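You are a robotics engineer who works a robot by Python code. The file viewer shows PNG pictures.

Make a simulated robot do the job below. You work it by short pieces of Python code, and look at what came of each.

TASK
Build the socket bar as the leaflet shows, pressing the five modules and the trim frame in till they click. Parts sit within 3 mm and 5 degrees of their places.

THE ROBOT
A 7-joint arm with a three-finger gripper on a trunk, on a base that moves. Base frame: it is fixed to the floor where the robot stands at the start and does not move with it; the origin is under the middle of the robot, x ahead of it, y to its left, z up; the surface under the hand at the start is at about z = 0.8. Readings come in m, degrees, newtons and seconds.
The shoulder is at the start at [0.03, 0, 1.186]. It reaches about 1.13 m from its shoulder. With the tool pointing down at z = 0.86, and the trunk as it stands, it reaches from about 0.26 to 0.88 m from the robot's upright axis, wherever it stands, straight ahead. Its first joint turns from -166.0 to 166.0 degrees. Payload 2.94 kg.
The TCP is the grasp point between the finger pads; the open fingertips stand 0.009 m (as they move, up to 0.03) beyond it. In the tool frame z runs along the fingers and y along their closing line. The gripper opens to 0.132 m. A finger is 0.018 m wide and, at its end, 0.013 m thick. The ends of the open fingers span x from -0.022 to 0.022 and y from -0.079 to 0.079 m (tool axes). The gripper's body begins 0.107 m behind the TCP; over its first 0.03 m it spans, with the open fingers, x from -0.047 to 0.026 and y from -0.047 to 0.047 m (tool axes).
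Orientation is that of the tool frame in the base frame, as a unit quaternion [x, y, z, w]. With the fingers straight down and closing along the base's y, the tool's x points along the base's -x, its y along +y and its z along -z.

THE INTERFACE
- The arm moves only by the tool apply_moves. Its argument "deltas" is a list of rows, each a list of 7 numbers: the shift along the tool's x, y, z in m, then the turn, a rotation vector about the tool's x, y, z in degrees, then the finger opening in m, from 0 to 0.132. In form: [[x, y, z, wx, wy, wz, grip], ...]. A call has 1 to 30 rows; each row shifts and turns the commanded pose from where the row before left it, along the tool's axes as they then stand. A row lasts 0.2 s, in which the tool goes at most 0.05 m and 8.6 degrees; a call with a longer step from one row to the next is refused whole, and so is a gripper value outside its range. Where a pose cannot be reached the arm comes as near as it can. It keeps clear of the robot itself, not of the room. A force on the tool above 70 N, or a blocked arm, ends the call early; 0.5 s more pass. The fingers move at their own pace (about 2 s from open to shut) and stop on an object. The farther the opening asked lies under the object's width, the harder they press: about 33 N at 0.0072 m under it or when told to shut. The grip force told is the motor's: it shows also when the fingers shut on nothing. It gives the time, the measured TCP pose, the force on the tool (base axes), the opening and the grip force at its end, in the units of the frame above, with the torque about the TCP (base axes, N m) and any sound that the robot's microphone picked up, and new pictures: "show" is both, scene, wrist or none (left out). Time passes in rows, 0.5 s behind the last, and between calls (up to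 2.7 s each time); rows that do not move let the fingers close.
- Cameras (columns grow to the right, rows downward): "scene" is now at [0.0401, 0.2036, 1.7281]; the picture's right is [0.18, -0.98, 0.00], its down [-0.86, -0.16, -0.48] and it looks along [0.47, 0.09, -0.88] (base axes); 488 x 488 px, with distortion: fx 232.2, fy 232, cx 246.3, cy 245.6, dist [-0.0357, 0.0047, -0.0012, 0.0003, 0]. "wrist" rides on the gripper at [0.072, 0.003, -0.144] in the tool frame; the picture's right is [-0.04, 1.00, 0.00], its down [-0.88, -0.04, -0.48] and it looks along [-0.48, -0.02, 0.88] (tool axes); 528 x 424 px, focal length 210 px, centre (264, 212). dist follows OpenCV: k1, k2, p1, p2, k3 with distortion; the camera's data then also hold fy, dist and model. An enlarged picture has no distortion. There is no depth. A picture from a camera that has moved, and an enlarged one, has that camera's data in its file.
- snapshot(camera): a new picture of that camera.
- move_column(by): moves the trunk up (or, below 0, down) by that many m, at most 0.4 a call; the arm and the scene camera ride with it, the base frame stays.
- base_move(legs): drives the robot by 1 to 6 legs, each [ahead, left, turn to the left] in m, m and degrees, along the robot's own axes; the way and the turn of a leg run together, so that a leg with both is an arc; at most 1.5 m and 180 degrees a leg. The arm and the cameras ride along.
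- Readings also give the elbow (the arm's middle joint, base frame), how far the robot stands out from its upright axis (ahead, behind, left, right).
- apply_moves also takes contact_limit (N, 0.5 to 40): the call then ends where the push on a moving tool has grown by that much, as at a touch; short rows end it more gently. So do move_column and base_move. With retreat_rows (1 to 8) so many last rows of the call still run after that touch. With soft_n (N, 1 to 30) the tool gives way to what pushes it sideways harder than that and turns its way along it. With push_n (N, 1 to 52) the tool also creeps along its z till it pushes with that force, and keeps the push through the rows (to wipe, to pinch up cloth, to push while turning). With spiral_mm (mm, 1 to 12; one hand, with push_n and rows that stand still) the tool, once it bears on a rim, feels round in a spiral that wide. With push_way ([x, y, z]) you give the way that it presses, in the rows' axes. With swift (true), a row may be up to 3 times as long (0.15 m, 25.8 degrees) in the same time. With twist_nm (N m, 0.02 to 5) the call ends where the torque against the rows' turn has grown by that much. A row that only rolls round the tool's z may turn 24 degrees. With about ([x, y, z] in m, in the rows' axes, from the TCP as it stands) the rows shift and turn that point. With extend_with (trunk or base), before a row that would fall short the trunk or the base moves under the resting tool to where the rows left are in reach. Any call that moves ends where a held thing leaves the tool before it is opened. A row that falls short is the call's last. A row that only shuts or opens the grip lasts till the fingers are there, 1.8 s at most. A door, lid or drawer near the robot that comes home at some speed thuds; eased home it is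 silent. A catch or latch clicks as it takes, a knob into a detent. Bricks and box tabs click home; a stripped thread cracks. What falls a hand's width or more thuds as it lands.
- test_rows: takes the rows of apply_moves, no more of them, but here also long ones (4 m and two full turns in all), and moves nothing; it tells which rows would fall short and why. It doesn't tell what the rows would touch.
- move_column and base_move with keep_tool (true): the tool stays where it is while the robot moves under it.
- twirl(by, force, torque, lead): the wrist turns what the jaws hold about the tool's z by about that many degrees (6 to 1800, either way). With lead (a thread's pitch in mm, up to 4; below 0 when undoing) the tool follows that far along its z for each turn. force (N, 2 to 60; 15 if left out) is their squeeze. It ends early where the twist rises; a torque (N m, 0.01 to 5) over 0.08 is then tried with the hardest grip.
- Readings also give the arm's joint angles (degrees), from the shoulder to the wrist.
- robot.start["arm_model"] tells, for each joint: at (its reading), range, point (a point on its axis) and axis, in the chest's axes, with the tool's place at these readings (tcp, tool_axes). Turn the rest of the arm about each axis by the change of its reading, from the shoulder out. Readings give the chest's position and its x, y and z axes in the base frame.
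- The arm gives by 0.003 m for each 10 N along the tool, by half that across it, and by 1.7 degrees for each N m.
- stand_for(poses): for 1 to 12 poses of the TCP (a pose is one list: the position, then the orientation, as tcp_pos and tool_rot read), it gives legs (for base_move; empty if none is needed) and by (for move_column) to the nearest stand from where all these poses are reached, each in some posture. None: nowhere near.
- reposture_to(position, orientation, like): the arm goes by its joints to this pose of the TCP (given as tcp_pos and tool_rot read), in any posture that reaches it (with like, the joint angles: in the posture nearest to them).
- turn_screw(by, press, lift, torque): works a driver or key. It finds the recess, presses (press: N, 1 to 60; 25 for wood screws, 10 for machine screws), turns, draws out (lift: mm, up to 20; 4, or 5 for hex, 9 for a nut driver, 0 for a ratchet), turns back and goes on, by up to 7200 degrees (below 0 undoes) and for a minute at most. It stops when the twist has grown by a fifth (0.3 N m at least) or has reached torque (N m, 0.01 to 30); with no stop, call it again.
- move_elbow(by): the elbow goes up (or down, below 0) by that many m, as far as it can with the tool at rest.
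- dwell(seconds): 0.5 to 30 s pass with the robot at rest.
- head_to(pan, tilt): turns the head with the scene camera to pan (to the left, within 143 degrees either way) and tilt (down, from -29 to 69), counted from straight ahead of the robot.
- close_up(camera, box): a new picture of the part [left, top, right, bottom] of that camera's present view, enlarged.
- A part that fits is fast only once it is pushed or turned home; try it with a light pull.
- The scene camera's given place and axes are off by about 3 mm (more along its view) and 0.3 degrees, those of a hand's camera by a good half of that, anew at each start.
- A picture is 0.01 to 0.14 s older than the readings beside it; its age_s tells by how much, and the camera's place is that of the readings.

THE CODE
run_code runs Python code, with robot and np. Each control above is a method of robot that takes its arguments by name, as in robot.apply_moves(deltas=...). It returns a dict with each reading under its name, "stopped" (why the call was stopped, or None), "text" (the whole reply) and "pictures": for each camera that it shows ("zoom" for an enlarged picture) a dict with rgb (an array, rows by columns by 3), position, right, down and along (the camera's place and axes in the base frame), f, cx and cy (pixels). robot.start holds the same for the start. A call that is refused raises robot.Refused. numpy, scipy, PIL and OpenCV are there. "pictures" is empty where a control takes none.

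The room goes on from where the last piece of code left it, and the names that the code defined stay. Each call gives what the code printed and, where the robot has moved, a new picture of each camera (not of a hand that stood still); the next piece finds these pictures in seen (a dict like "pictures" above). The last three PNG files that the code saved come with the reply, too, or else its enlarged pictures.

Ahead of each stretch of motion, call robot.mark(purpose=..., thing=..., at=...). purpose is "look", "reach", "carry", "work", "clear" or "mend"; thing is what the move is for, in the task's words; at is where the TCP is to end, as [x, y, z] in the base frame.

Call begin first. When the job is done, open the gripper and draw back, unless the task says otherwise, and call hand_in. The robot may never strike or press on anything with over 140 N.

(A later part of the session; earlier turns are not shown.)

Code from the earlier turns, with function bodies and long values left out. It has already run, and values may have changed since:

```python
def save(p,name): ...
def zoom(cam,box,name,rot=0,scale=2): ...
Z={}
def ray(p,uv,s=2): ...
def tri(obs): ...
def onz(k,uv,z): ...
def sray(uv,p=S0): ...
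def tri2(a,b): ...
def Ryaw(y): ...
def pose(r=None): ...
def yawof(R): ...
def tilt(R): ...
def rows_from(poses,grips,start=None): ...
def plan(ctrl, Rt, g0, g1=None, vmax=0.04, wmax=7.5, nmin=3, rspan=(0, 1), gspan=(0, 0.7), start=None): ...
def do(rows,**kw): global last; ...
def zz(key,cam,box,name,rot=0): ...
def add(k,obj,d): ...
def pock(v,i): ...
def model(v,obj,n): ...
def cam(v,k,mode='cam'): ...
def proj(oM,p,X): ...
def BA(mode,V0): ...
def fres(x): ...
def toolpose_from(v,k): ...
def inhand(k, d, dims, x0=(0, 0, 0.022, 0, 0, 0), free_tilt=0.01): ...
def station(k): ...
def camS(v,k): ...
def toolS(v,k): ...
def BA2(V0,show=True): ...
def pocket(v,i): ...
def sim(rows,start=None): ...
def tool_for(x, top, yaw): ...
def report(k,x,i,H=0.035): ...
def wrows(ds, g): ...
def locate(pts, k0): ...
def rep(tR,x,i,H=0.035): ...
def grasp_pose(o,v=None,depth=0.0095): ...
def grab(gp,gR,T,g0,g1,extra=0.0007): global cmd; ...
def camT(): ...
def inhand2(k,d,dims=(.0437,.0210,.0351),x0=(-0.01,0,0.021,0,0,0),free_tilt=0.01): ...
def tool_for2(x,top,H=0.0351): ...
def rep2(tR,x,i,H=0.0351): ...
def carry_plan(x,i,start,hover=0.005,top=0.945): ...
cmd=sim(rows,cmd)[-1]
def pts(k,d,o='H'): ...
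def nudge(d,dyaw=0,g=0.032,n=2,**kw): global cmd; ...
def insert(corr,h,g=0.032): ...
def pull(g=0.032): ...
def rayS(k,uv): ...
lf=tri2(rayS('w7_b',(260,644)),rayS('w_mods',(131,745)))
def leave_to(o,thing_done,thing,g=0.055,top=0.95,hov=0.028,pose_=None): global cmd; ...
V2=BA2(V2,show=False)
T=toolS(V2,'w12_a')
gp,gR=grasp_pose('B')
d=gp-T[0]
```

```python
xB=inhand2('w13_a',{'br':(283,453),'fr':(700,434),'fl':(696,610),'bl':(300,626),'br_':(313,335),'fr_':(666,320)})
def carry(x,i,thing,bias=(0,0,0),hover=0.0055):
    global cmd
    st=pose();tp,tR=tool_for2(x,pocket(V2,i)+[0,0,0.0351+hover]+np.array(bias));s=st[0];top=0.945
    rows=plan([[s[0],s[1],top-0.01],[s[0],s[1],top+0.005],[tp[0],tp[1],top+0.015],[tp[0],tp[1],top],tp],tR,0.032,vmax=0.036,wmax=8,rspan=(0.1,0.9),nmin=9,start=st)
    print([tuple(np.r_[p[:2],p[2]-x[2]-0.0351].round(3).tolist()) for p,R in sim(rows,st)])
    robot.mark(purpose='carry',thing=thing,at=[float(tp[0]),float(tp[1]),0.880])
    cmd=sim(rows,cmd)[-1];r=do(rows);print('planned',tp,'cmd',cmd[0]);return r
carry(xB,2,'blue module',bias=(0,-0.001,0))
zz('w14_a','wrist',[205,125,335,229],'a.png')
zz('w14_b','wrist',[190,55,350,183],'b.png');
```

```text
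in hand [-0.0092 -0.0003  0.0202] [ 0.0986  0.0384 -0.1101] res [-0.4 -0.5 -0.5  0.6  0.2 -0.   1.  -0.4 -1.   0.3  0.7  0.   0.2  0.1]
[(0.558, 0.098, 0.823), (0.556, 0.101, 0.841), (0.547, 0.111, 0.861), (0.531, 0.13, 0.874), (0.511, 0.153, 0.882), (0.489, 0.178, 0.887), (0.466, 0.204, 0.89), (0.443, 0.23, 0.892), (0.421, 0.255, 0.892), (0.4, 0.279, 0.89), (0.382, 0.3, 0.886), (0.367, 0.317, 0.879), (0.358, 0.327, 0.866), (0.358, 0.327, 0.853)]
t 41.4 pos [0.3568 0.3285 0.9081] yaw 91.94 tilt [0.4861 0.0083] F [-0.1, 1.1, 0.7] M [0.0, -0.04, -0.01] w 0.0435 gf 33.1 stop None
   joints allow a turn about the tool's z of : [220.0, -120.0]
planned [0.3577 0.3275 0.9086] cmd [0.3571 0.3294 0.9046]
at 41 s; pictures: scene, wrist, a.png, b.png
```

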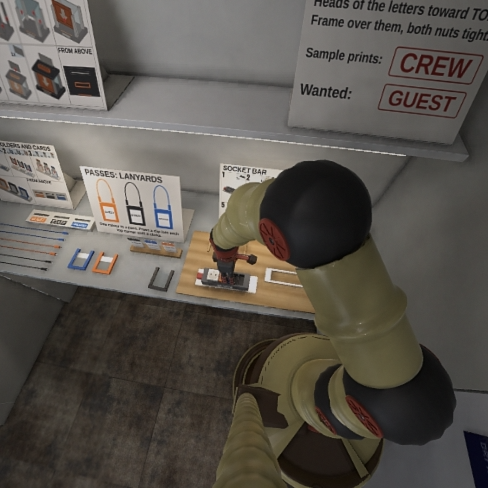

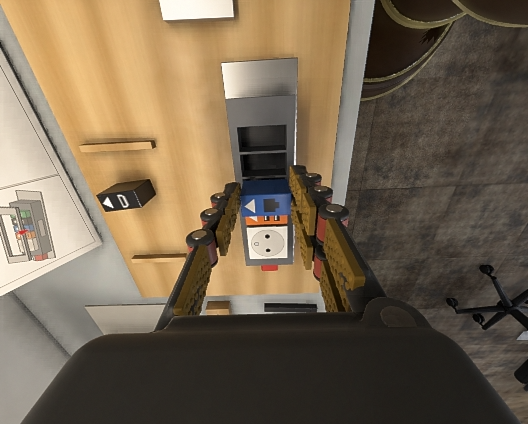

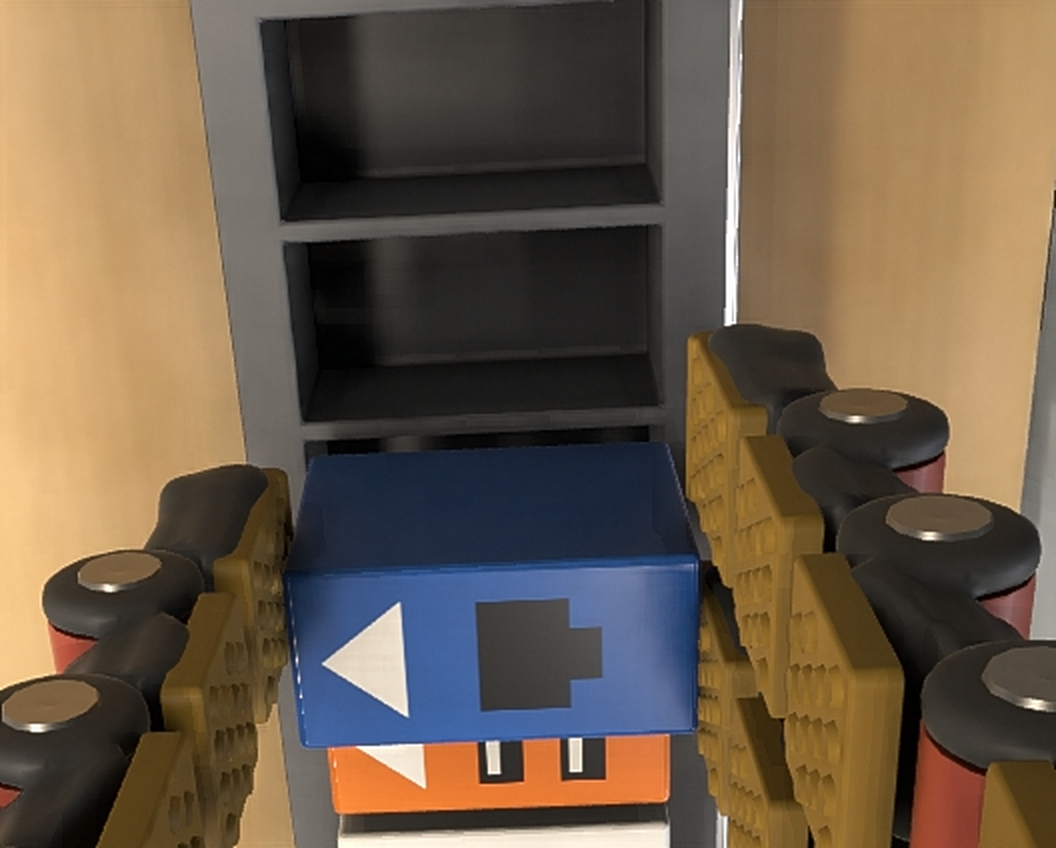

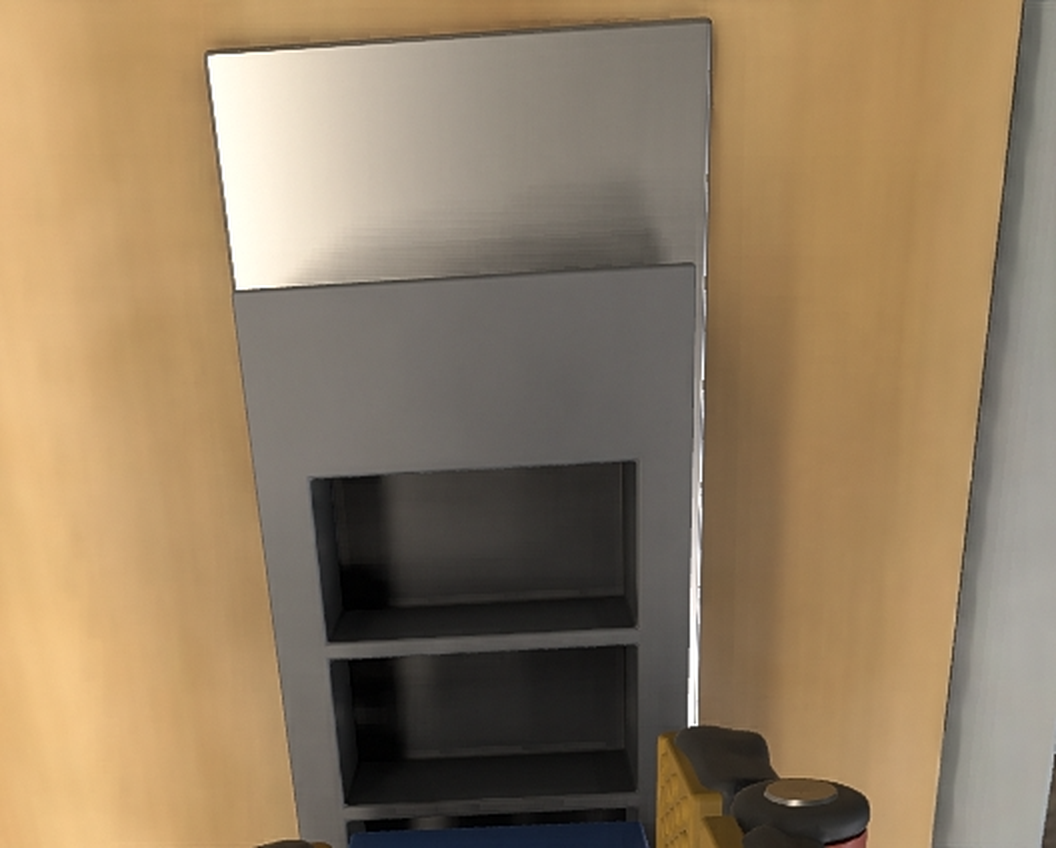

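```python
T=locate(pts('w14_b',{'hbr':(234,292),'hfr':(695,264),'4br':(309,478),'4fr':(637,460),'4bl':(327,643),'4fl':(638,627),'3br':(328,659),'3fr':(638,643),'3bl':(344,807),'3fl':(638,793)})+pts('w14_a',{'4br':(258,18),'4bl':(280,222),'4fl':(663,203),'3br':(282,242),'3fr':(663,223),'3bl':(302,424),'3fl':(664,407),'2br':(303,441),'2fr':(664,424)}),'w14_a')
xB=inhand2('w14_a',{'br':(283,574),'fr':(700,556),'fl':(696,731),'bl':(300,748),'br_':(313,457),'fr_':(666,442)})
e,ye=rep2(T,xB,2)
```

```text
tool [0.3565 0.3283 0.9075] yaw 91.92 tilt [0.4781 0.0064] res [-1.  -0.3 -0.1 -0.1  0.2 -0.9  0.3 -1.   0.   0.4 -0.3  0.5  0.5 -0.3 -0.3  0.1  0.3 -0.1 -0.2  0.2  0.6 -0.   0.5  0.8 -0.1  0.5  0.5 -0.2 -0.1
 -0.3  0.   0.2 -0.8  0.3  0.6 -0.  -0.7  0.2 -0.2 -0.1 -0.4 -0.   0.1 -0.2]
in hand [-0.0092 -0.0003  0.0203] [ 0.113  -0.0314 -0.0986] res [-0.4 -0.2 -0.5  0.3  0.2  0.4  1.  -0.6 -1.   0.2  0.7  0.   0.2 -0.1]
top-pocket [-0.001  -0.0002  0.0395] bottom-pocket [-0.0007 -0.0001  0.0044] yaw err -0.39
at 41 s; pictures: none, as the robot has not moved
```

```python
def insert(corr,h,dyaw=0,g=0.032):
    z0=pose()[0][2];tot=h+0.016
    ds=[[corr[0],corr[1],-0.001],[0,0,-0.0015],[0,0,-0.002],[0,0,-0.0025]];n=int(np.ceil((tot-0.007)/0.004));ds+=[[0,0,-(tot-0.007)/n]]*n
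    rows=wrows(ds,g);rows[0][5]=float(-dyaw)
    r=do(rows,contact_limit=6)
    d=z0-pose()[0][2]-h;print('depth in pocket %.4f'%d)
    if d>0.008:
        r=do([[0,0,0,0,0,0,g]]*6,push_n=22)
        print('depth in pocket %.4f'%(z0-pose()[0][2]-h))
    return r
robot.mark(purpose='work',thing='blue module',at=[0.3574,0.3284,0.881])
r=insert((0.0006,0.0),0.0044,dyaw=0.35)
if 'snap' in str(r.get('heard','')): r=pull()
zz('w15_a','wrist',[205,125,335,229],'a.png')
zz('w15_b','wrist',[190,155,350,283],'b.png');
```

```text
t 43.3 pos [0.359  0.3292 0.8884] yaw 92.27 tilt [0.324  0.0064] F [0.2, -1.8, 2.3] M [-0.02, -0.02, -0.01] w 0.0435 gf 33.3 stop None
   joints allow a turn about the tool's z of : [220.0, -120.0]
depth in pocket 0.0153
t 44.7 pos [0.3606 0.3281 0.8809] yaw 92.59 tilt [-0.0037  0.162 ] F [-2.1, -4.8, 21.0] M [-0.05, 0.29, 0.01] w 0.0435 gf 33.4 stop None
   mean force : [-1.15, -2.39, 12.76]
   joints allow a turn about the tool's z of : [220.0, -120.0]
   heard : snap
depth in pocket 0.0228
t 46.0 pos [0.3601 0.3283 0.8813] yaw 92.43 tilt [ 0.4067 -0.0724] F [4.2, -2.3, -5.0] M [-0.12, -0.14, -0.03] w 0.0435 gf 32.6 stop None
   mean force : [3.91, -1.74, -4.48]
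   joints allow a turn about the tool's z of : [220.0, -120.0]
at 46 s; pictures: scene, wrist, a.png, b.png
```

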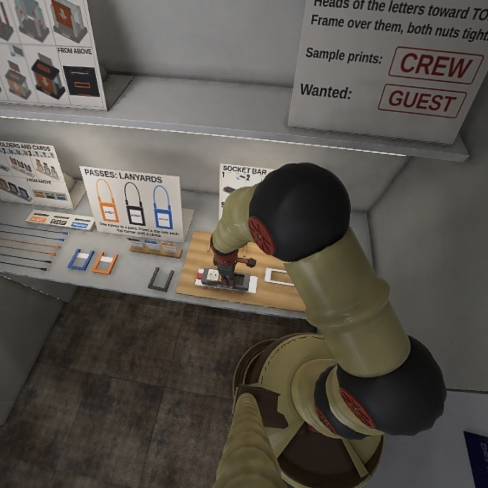

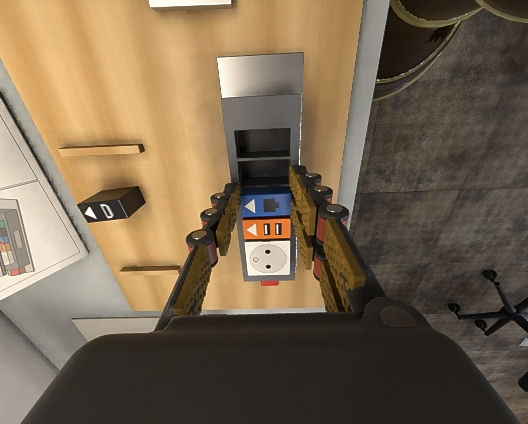

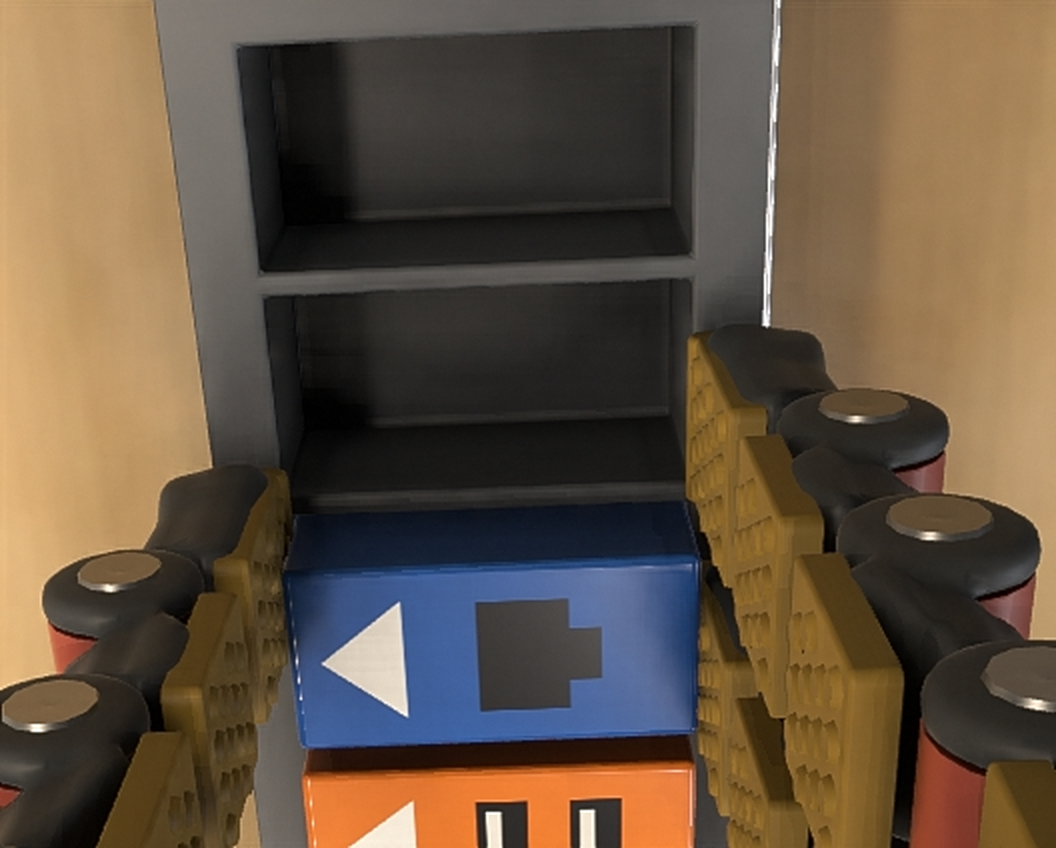

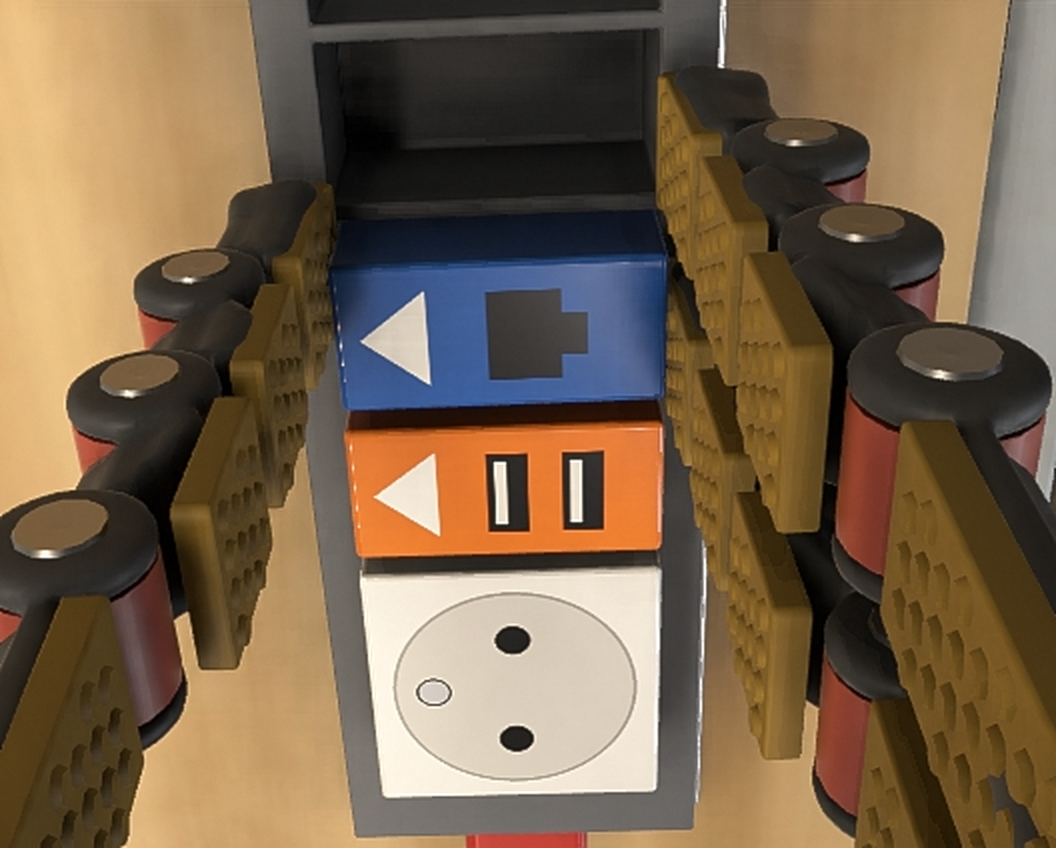

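```python
leave_to('K','blue module','black module',top=0.93)
zz('w16_a','wrist',[195,135,345,255],'a.png')
zz('w16_b','wrist',[320,50,528,217],'b.png');
```

```text
t 47.6 pos [0.3587 0.3297 0.8813] yaw 92.43 tilt [ 0.4102 -0.2344] F [-0.9, -0.3, 1.0] M [-0.01, -0.01, -0.02] w 0.0544 gf 0.1 stop None
   mean force : [-0.16, 0.42, -0.28]
   joints allow a turn about the tool's z of : [220.0, -120.0]
[(0.359, 0.33, 0.899), (0.375, 0.331, 0.923), (0.411, 0.334, 0.929), (0.45, 0.337, 0.928), (0.486, 0.341, 0.922), (0.513, 0.343, 0.91), (0.519, 0.343, 0.894)]
t 49.5 pos [0.5179 0.343  0.8949] yaw 97.87 tilt [-0.4961  0.1283] F [0.4, 0.1, -0.4] M [-0.01, -0.02, 0.0] w 0.0544 gf 0.0 stop None
   joints allow a turn about the tool's z of : [230.0, -110.0]
cmd [0.5192 0.3433 0.8938]
at 49 s; pictures: scene, wrist, a.png, b.png
```

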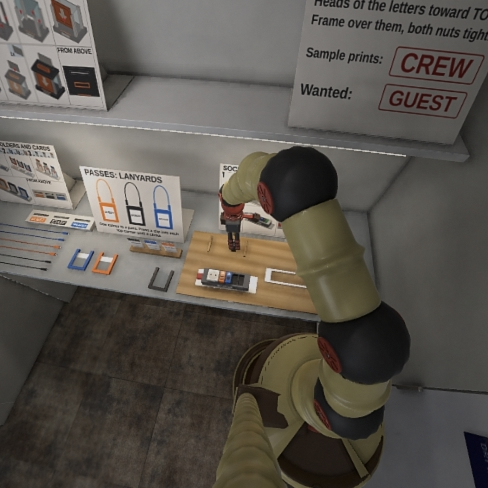

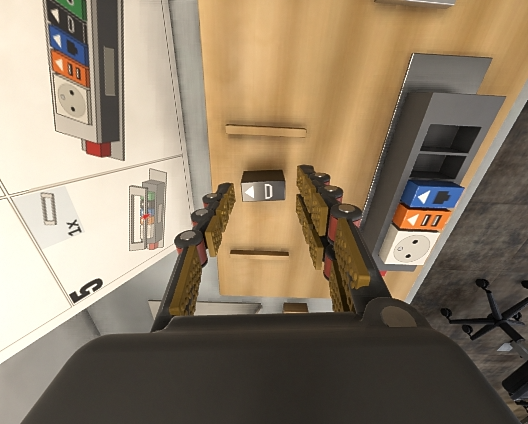

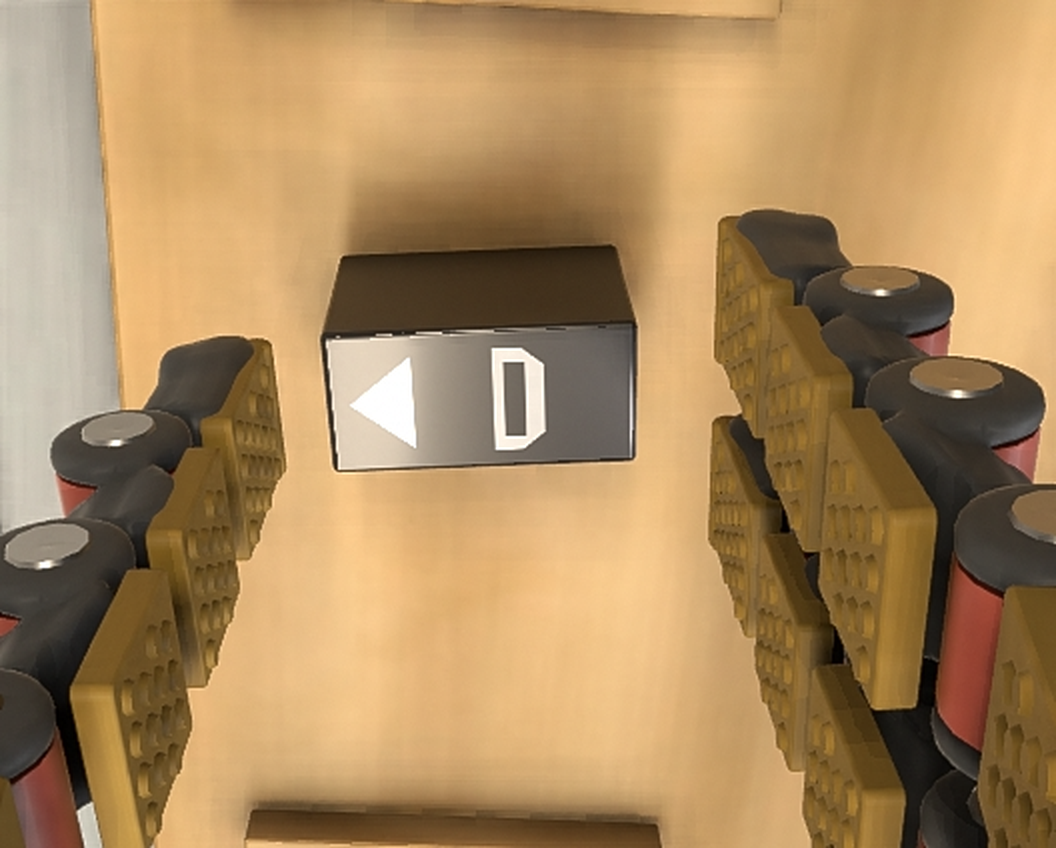

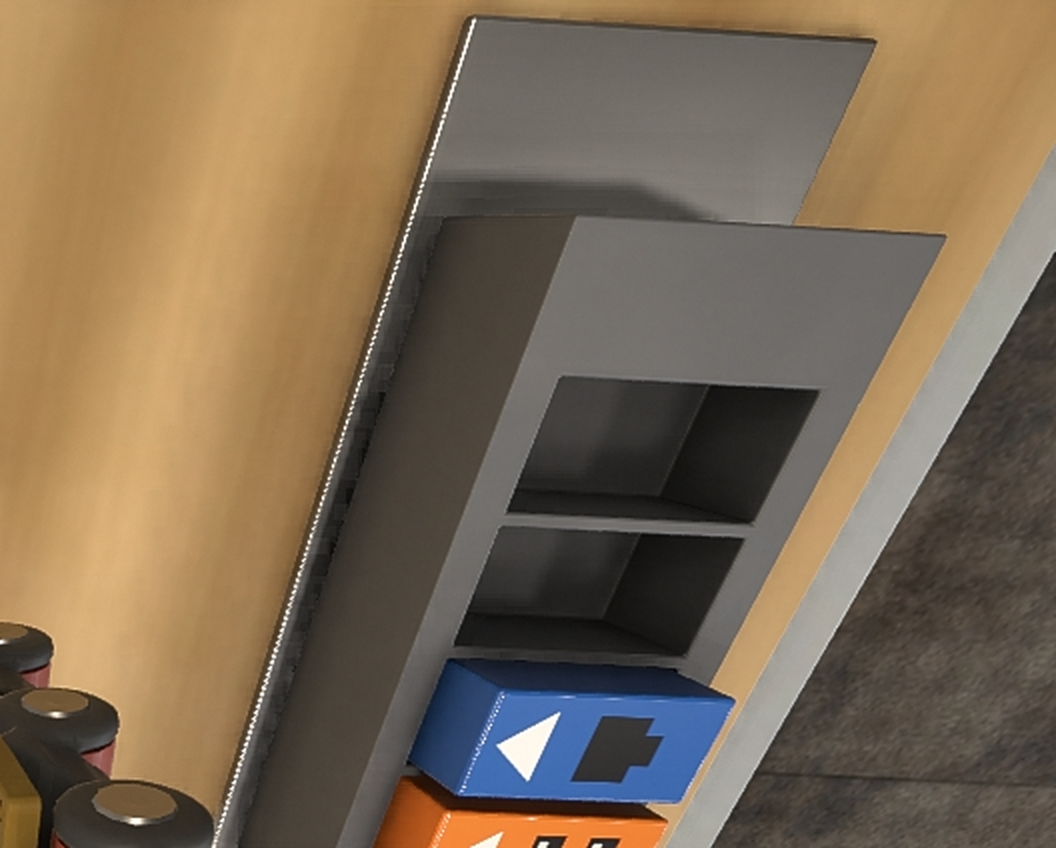

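```python
T=locate(pts('w16_a',{'br':(320,336),'fr':(638,322),'fl':(635,461),'bl':(335,473),'br_':(342,256),'fr_':(613,245)},'K')+pts('w16_b',{'hbr':(576,217),'hfr':(947,236),'4br':(560,376),'4fr':(820,389),'4bl':(506,512),'4fl':(752,524),'3br':(500,526),'3fr':(745,537),'3bl':(453,645),'3fl':(686,657)}),'w16_a')
xk=inhand2('w16_a',{'br':(320,336),'fr':(638,322),'fl':(635,461),'bl':(335,473),'br_':(342,256),'fr_':(613,245)},x0=(-0.01,0,0.05,0,0,0))
gp,gR=grasp_pose('K');d=gp-T[0];print(gp,yawof(gR),d,'in tool axes',T[1].inv().apply(d))
assert np.abs(d[:2]).max()<0.005 and -0.034<d[2]<-0.024
r=grab(gp,gR,T,0.055,0.032,extra=0.0002)
zz('w17_a','wrist',[205,140,335,244],'a.png');
```

```text
tool [0.5169 0.3443 0.8951] yaw 97.75 tilt [-0.5146  0.1501] res [ 1.  -0.1 -1.6  0.8 -0.2 -0.5 -0.1 -0.6 -0.4  0.7  1.5  0.4  0.9 -1.2 -1.2  0.7  0.3 -0.8  1.   0.  -0.3  0.3 -0.   0.6  0.5 -0.8  0.5  0.  -0.5
  0.9 -1.2 -0.1 -0.7  0.9  0.2  0.1  0.1 -0.8]
in hand [-0.0085 -0.0026  0.0498] [0.5304 0.2558 0.1199] res [ 0.4 -0.  -0.9  0.5  0.3 -0.6 -0.4 -0.4 -0.9  0.6  1.5  0.1  0.9  0.4]
[0.5192 0.3433 0.8658] 97.57183024108352 [ 0.0023 -0.001  -0.0293] in tool axes [ 0.0014 -0.0024  0.0293]
t 51.8 pos [0.5215 0.3425 0.8669] yaw 97.29 tilt [0.2373 0.0963] F [0.0, 0.5, 0.2] M [0.0, -0.01, 0.03] w 0.0435 gf 33.1 stop None
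   mean force : [0.02, -0.14, 0.08]
   joints allow a turn about the tool's z of : [230.0, -110.0]
at 52 s; pictures: scene, wrist, a.png
```

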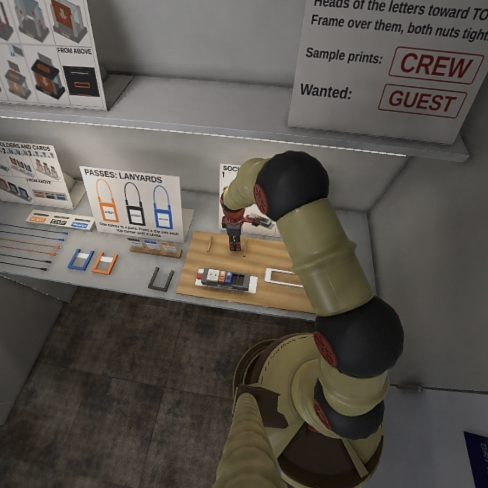

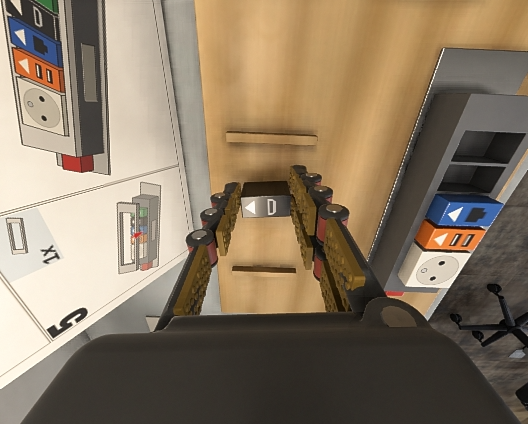

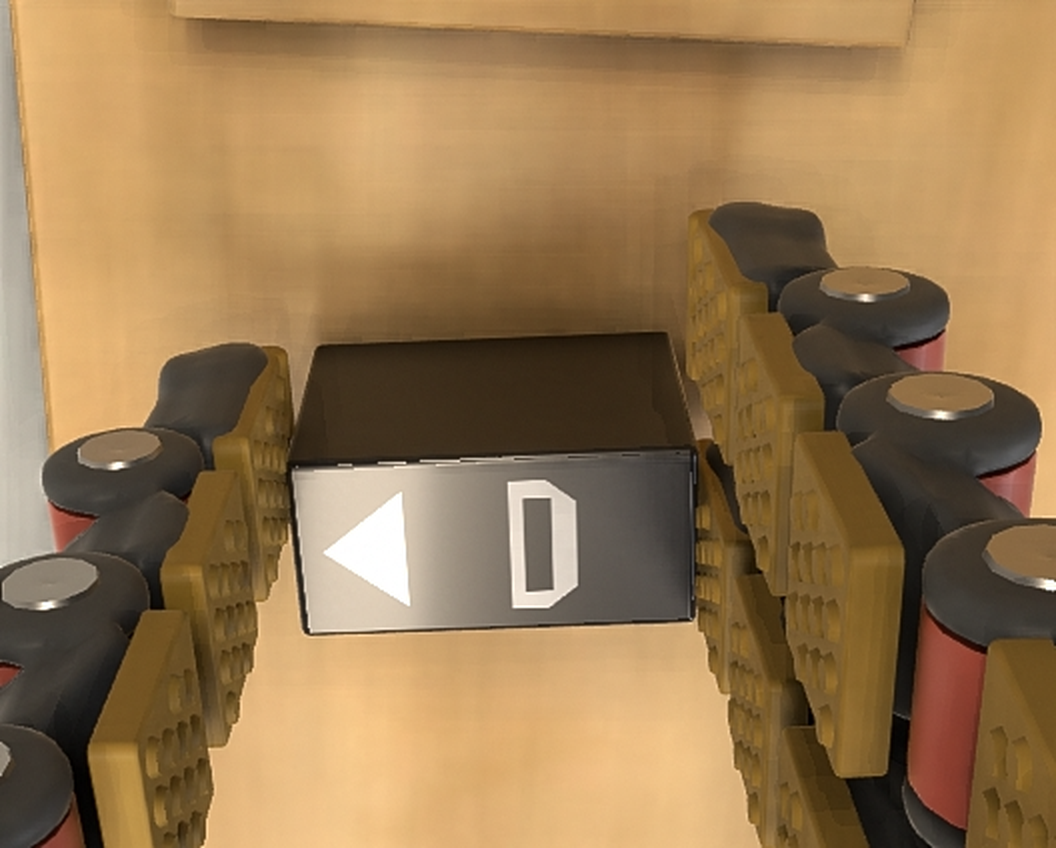

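```python
xK=inhand2('w17_a',{'br':(287,466),'fr':(699,449),'fl':(695,621),'bl':(303,636),'br_':(316,346),'fr_':(667,332)})
carry(xK,3,'black module',bias=(0.0005,-0.0005,0))
zz('w18_a','wrist',[205,125,335,229],'a.png')
zz('w18_b','wrist',[190,165,350,293],'b.png');
```

```text
in hand [-0.0113 -0.0003  0.0214] [-0.0198  0.2868  0.0197] res [-0.5 -0.5 -0.2  0.2  0.1  0.3  1.  -0.3 -0.7  0.3  0.3  0.2 -0.   0.5]
[(0.521, 0.342, 0.825), (0.518, 0.342, 0.848), (0.501, 0.337, 0.872), (0.471, 0.33, 0.885), (0.437, 0.321, 0.89), (0.404, 0.313, 0.89), (0.376, 0.305, 0.884), (0.361, 0.302, 0.868), (0.359, 0.301, 0.853)]
t 54.1 pos [0.358  0.3008 0.9083] yaw 92.75 tilt [-0.0039  0.162 ] F [0.7, -0.3, -0.5] M [0.01, -0.02, 0.01] w 0.0435 gf 33.2 stop None
   joints allow a turn about the tool's z of : [220.0, -120.0]
planned [0.3595 0.3013 0.9097] cmd [0.3596 0.301  0.9065]
at 54 s; pictures: scene, wrist, a.png, b.png
```

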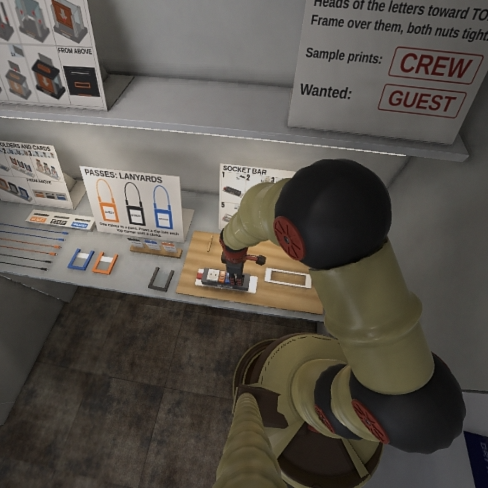

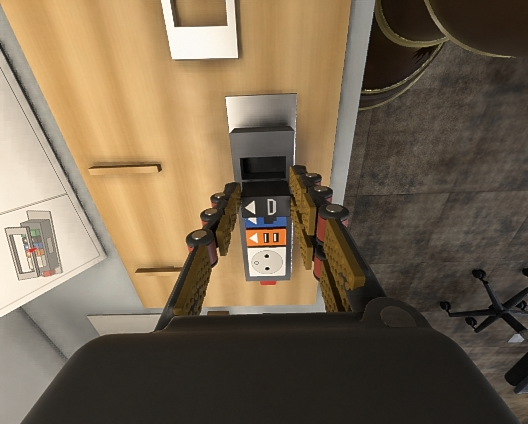

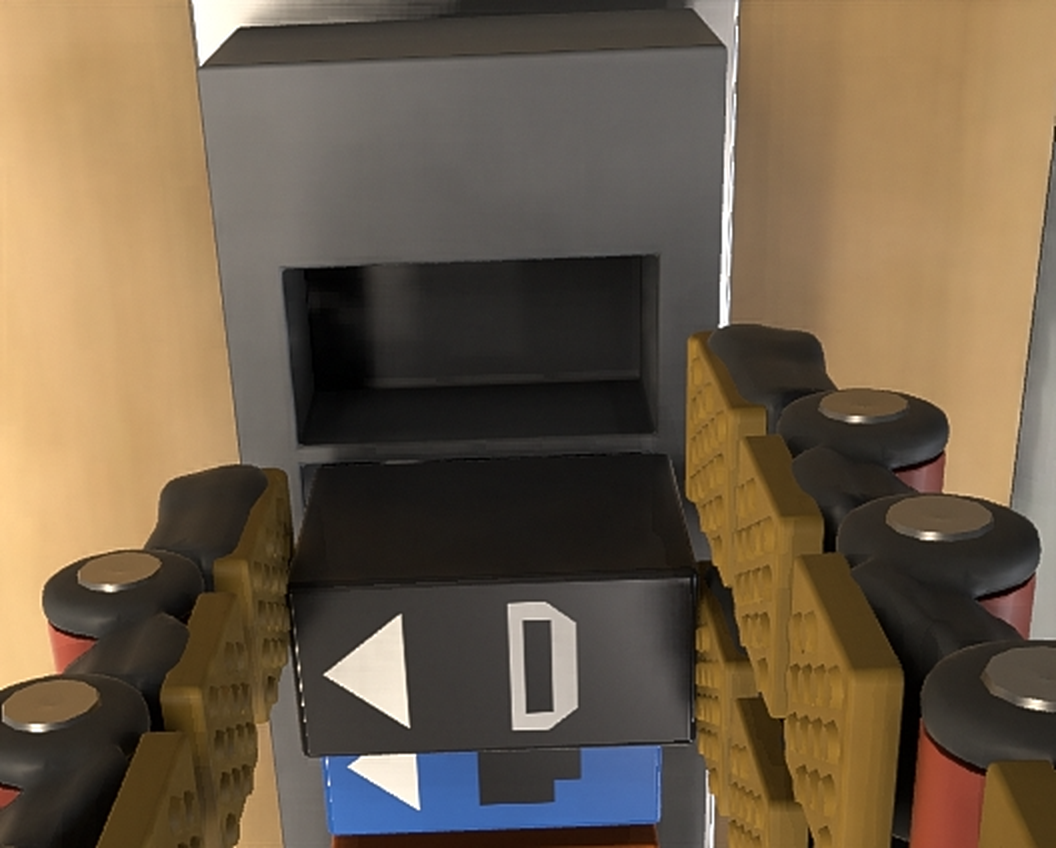

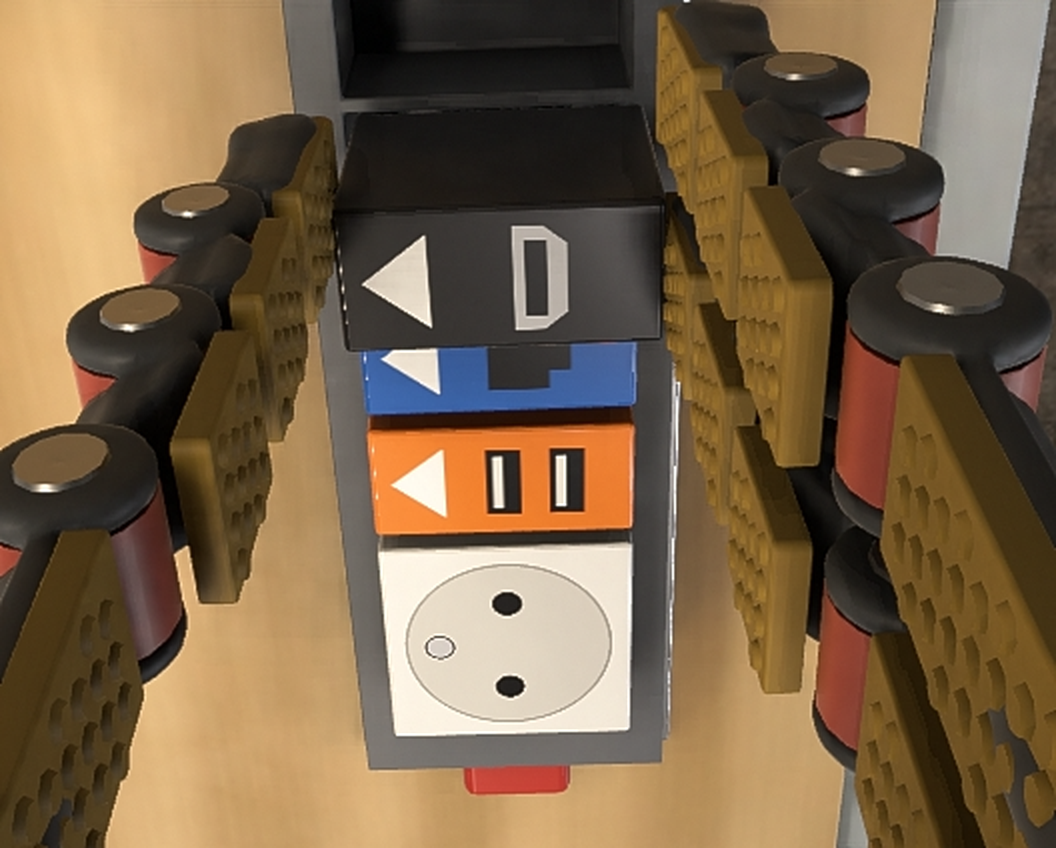

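```python
T=locate(pts('w18_a',{'hbr':(200,68),'hfr':(726,45),'4br':(281,268),'4fr':(660,253),'4bl':(299,447),'4fl':(658,431),'3br':(301,464)})+pts('w18_b',{'hbl':(369,769),'hfl':(661,762)}),'w18_a')
xK=inhand2('w18_a',{'br':(287,587),'fr':(699,570),'fl':(695,742),'bl':(303,757),'br_':(316,467),'fr_':(667,453)})
e,ye=rep2(T,xK,3)
```

```text
tool [0.3575 0.3    0.9082] yaw 92.68 tilt [-0.0561  0.1927] res [-1.1 -0.1  0.7  0.8  1.2 -0.9 -0.8 -0.6  0.4 -0.5 -0.8  1.8  0.  -0.9  0.6  0.5  0.1 -0.1 -0.3 -0.5 -0.1  0.2  0.4 -0.5]
in hand [-0.0112 -0.0003  0.0214] [-0.0208  0.3106  0.0199] res [-0.5 -0.5 -0.2  0.2  0.1  0.3  1.  -0.3 -0.7  0.3  0.3  0.2 -0.   0.5]
top-pocket [-0.0015 -0.0017  0.0391] bottom-pocket [-0.0015 -0.0018  0.004 ] yaw err 0.25
at 54 s; pictures: none, as the robot has not moved
```

```python
nudge([0.0013,0.0015,-0.0012],dyaw=-0.2)
zz('w19_a','wrist',[205,125,335,229],'a.png')
zz('w19_b','wrist',[190,165,350,293],'b.png');
```

```text
t 54.6 pos [0.3603 0.3005 0.9077] yaw 92.84 tilt [-0.1621 -0.004 ] F [0.2, 0.7, 0.5] M [-0.02, -0.01, 0.0] w 0.0435 gf 33.1 stop None
   joints allow a turn about the tool's z of : [220.0, -120.0]
at 55 s; pictures: scene, wrist, a.png, b.png
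```

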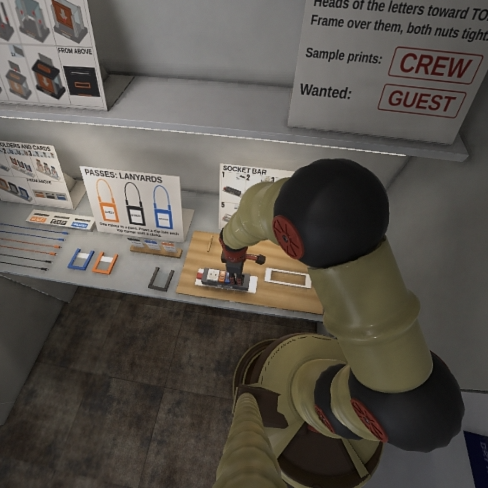

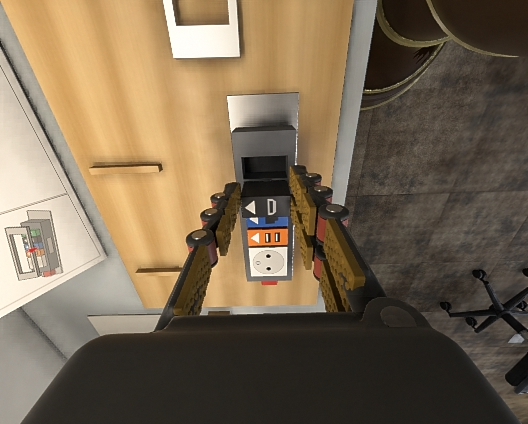

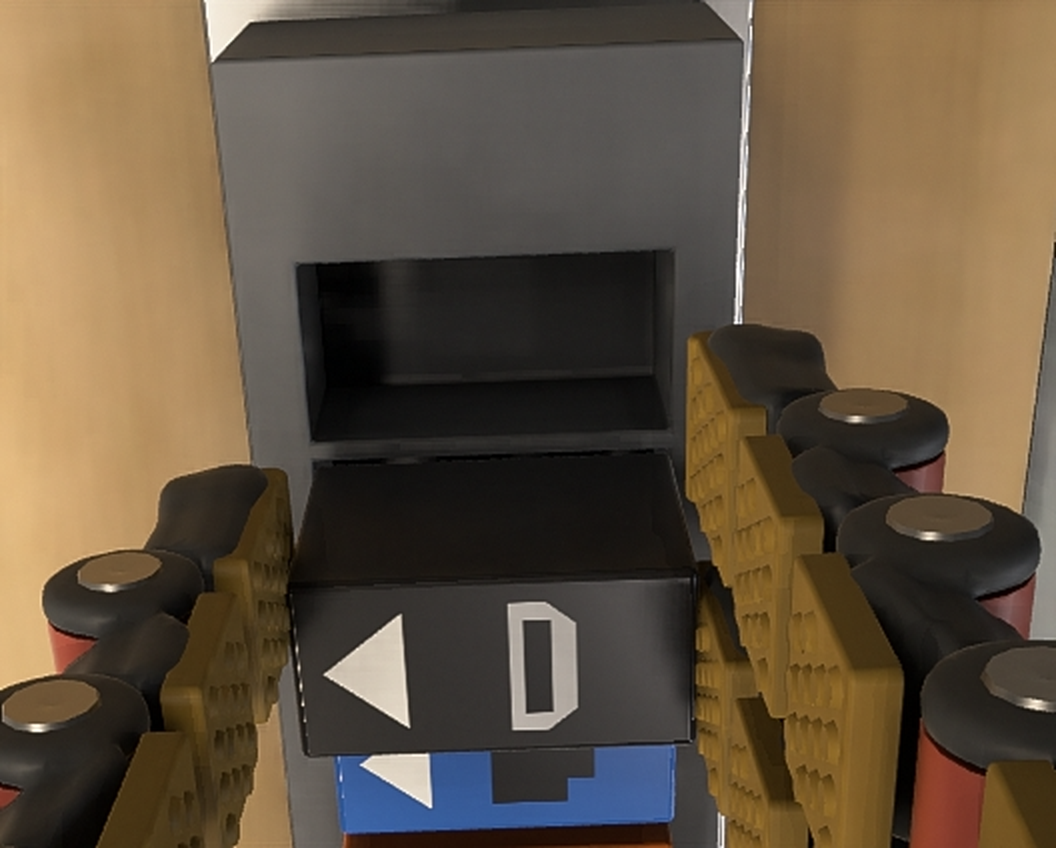

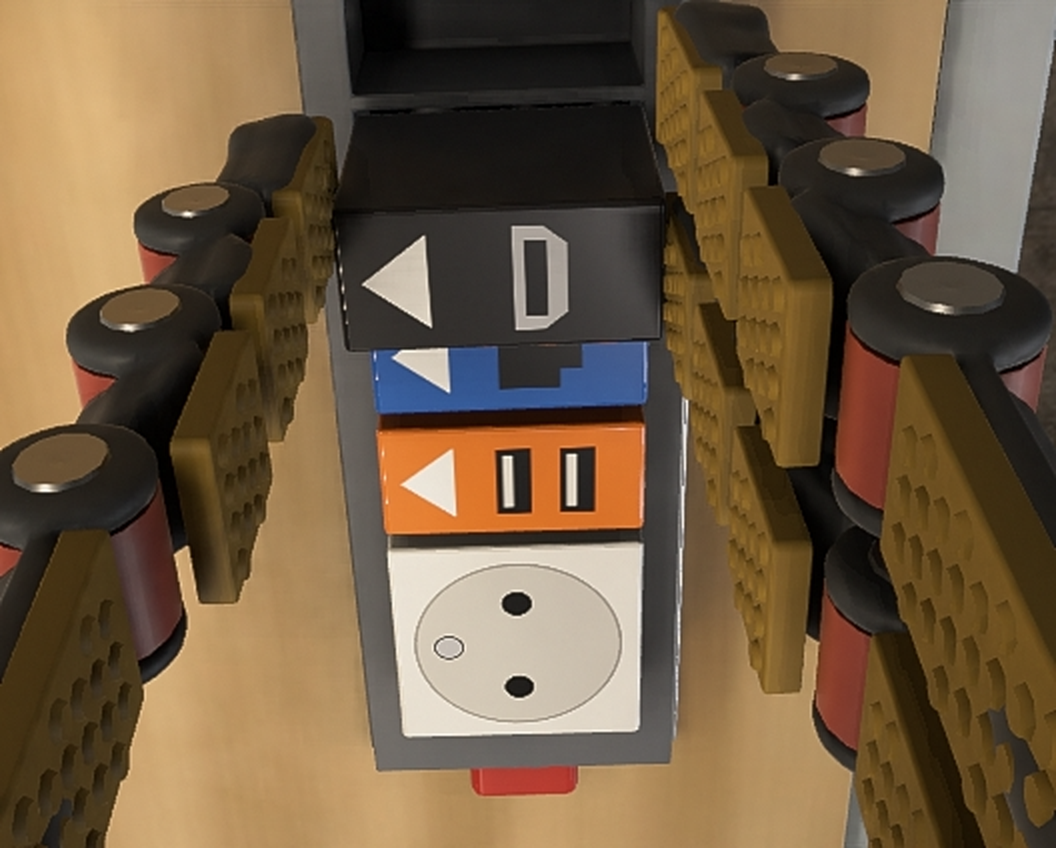

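```python
T=locate(pts('w19_a',{'hbr':(213,63),'hfr':(742,40),'4br':(295,264),'4fr':(675,248),'4bl':(311,443),'4fl':(672,427),'3br':(313,460),'3fr':(671,445)})+pts('w19_b',{'hbl':(377,770),'hfl':(670,763)}),'w19_a')
e,ye=rep2(T,xK,3)
```

```text
tool [0.3593 0.3008 0.9077] yaw 92.68 tilt [-0.2094  0.0397] res [-0.4 -0.6  0.5  0.2  0.7 -1.2 -1.  -0.4  0.9 -0.1 -0.9  1.9  0.5 -0.5 -0.3  0.8  0.3  0.6 -0.1 -0.5 -0.6  0.2  0.   0.3  0.3 -1.1]
top-pocket [ 0.0003 -0.0009  0.0386] bottom-pocket [ 0.0001 -0.0011  0.0035] yaw err 0.26
at 55 s; pictures: none, as the robot has not moved
```

```python
robot.mark(purpose='work',thing='black module',at=[0.3592,0.3018,0.882])
r=insert((-0.0002,0.0009),0.0035,dyaw=-0.15)
if 'snap' in str(r.get('heard','')): r=pull()
zz('w20_a','wrist',[205,125,335,229],'a.png')
zz('w20_b','wrist',[180,165,360,309],'b.png');
```

```text
t 56.7 pos [0.3598 0.3025 0.8892] yaw 92.35 tilt [-0.0827  0.0794] F [-0.7, -2.6, 5.0] M [-0.09, 0.05, 0.0] w 0.0435 gf 32.6 stop None
   joints allow a turn about the tool's z of : [220.0, -120.0]
depth in pocket 0.0150
t 58.1 pos [0.3598 0.3016 0.8818] yaw 92.43 tilt [0.0758 0.2447] F [-6.7, -6.7, 21.5] M [0.02, 0.09, 0.05] w 0.0435 gf 32.4 stop None
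   mean force : [-4.47, -3.2, 13.0]
   joints allow a turn about the tool's z of : [220.0, -120.0]
   heard : snap
depth in pocket 0.0224
t 59.4 pos [0.3598 0.3019 0.8821] yaw 92.43 tilt [ 0.0862 -0.2413] F [-1.7, -1.8, -2.2] M [-0.09, 0.04, 0.04] w 0.0435 gf 33.3 stop None
   mean force : [-2.45, -1.91, -1.38]
   joints allow a turn about the tool's z of : [220.0, -120.0]
at 59 s; pictures: scene, wrist, a.png, b.png
```

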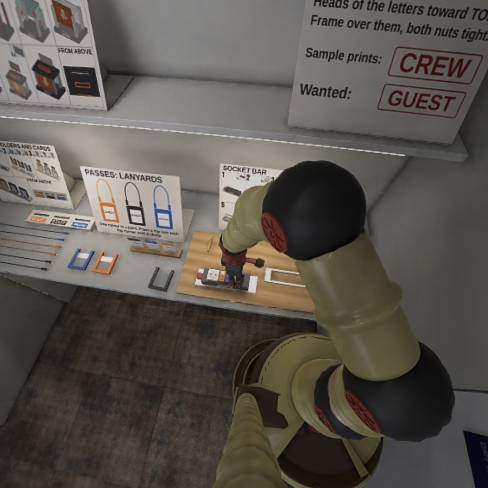

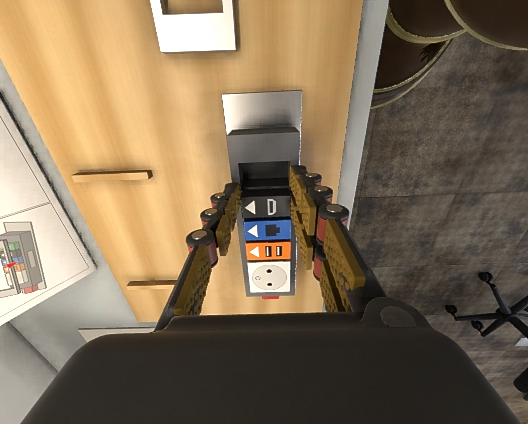

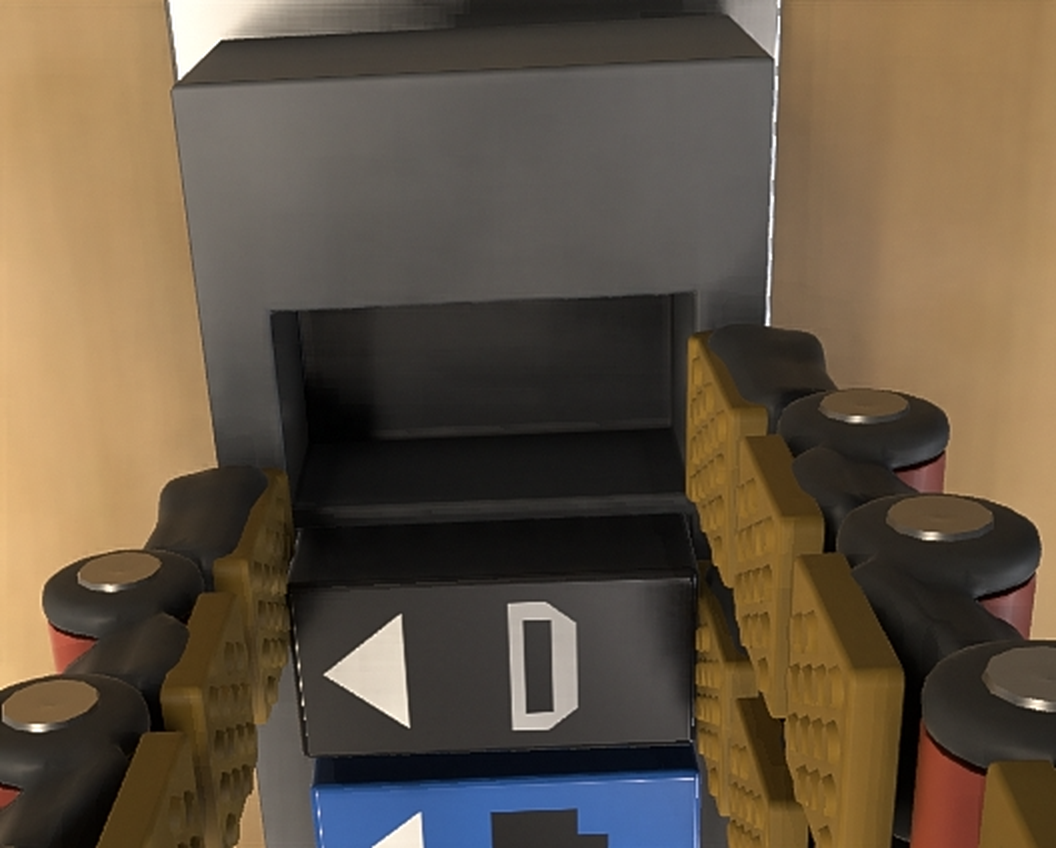

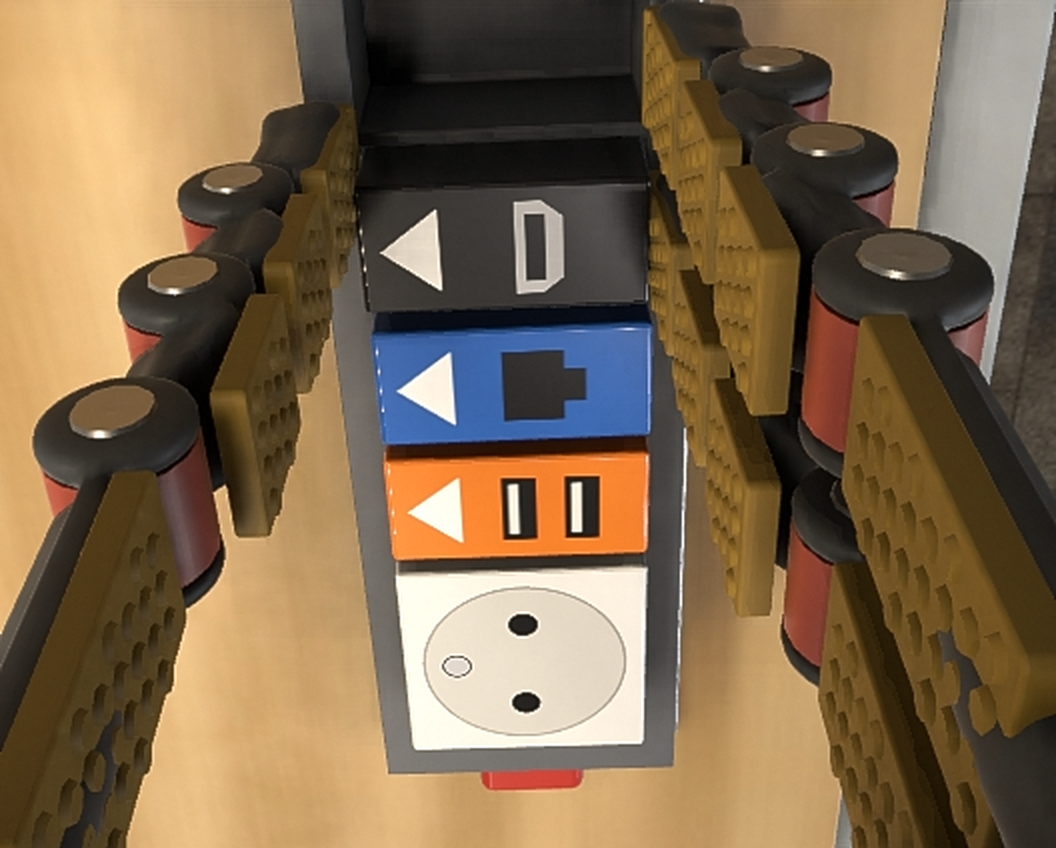

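```python
z0=pose()[0][2]
r=do([[0,0,-0.002,0,0,0,0.032]]+[[0,0,0,0,0,0,0.032]]*2)
if r['mean force'][2]<-4 and pose()[0][2]-z0<0.0012:
    leave_to('G','black module','green module',top=0.945)
    zz('w21_a','wrist',[195,135,345,255],'a.png')
    zz('w21_b','wrist',[310,90,528,265],'b.png')
    zz('s21','scene',[192,245,252,305],'c.png')
```

```text
t 60.1 pos [0.3612 0.3029 0.8837] yaw 92.27 tilt [ 0.0064 -0.324 ] F [-2.1, -1.6, -8.4] M [-0.19, 0.04, 0.04] w 0.0435 gf 32.8 stop None
   mean force : [-1.02, -2.01, -8.57]
   joints allow a turn about the tool's z of : [220.0, -120.0]
at 60 s; pictures: scene, wrist
```

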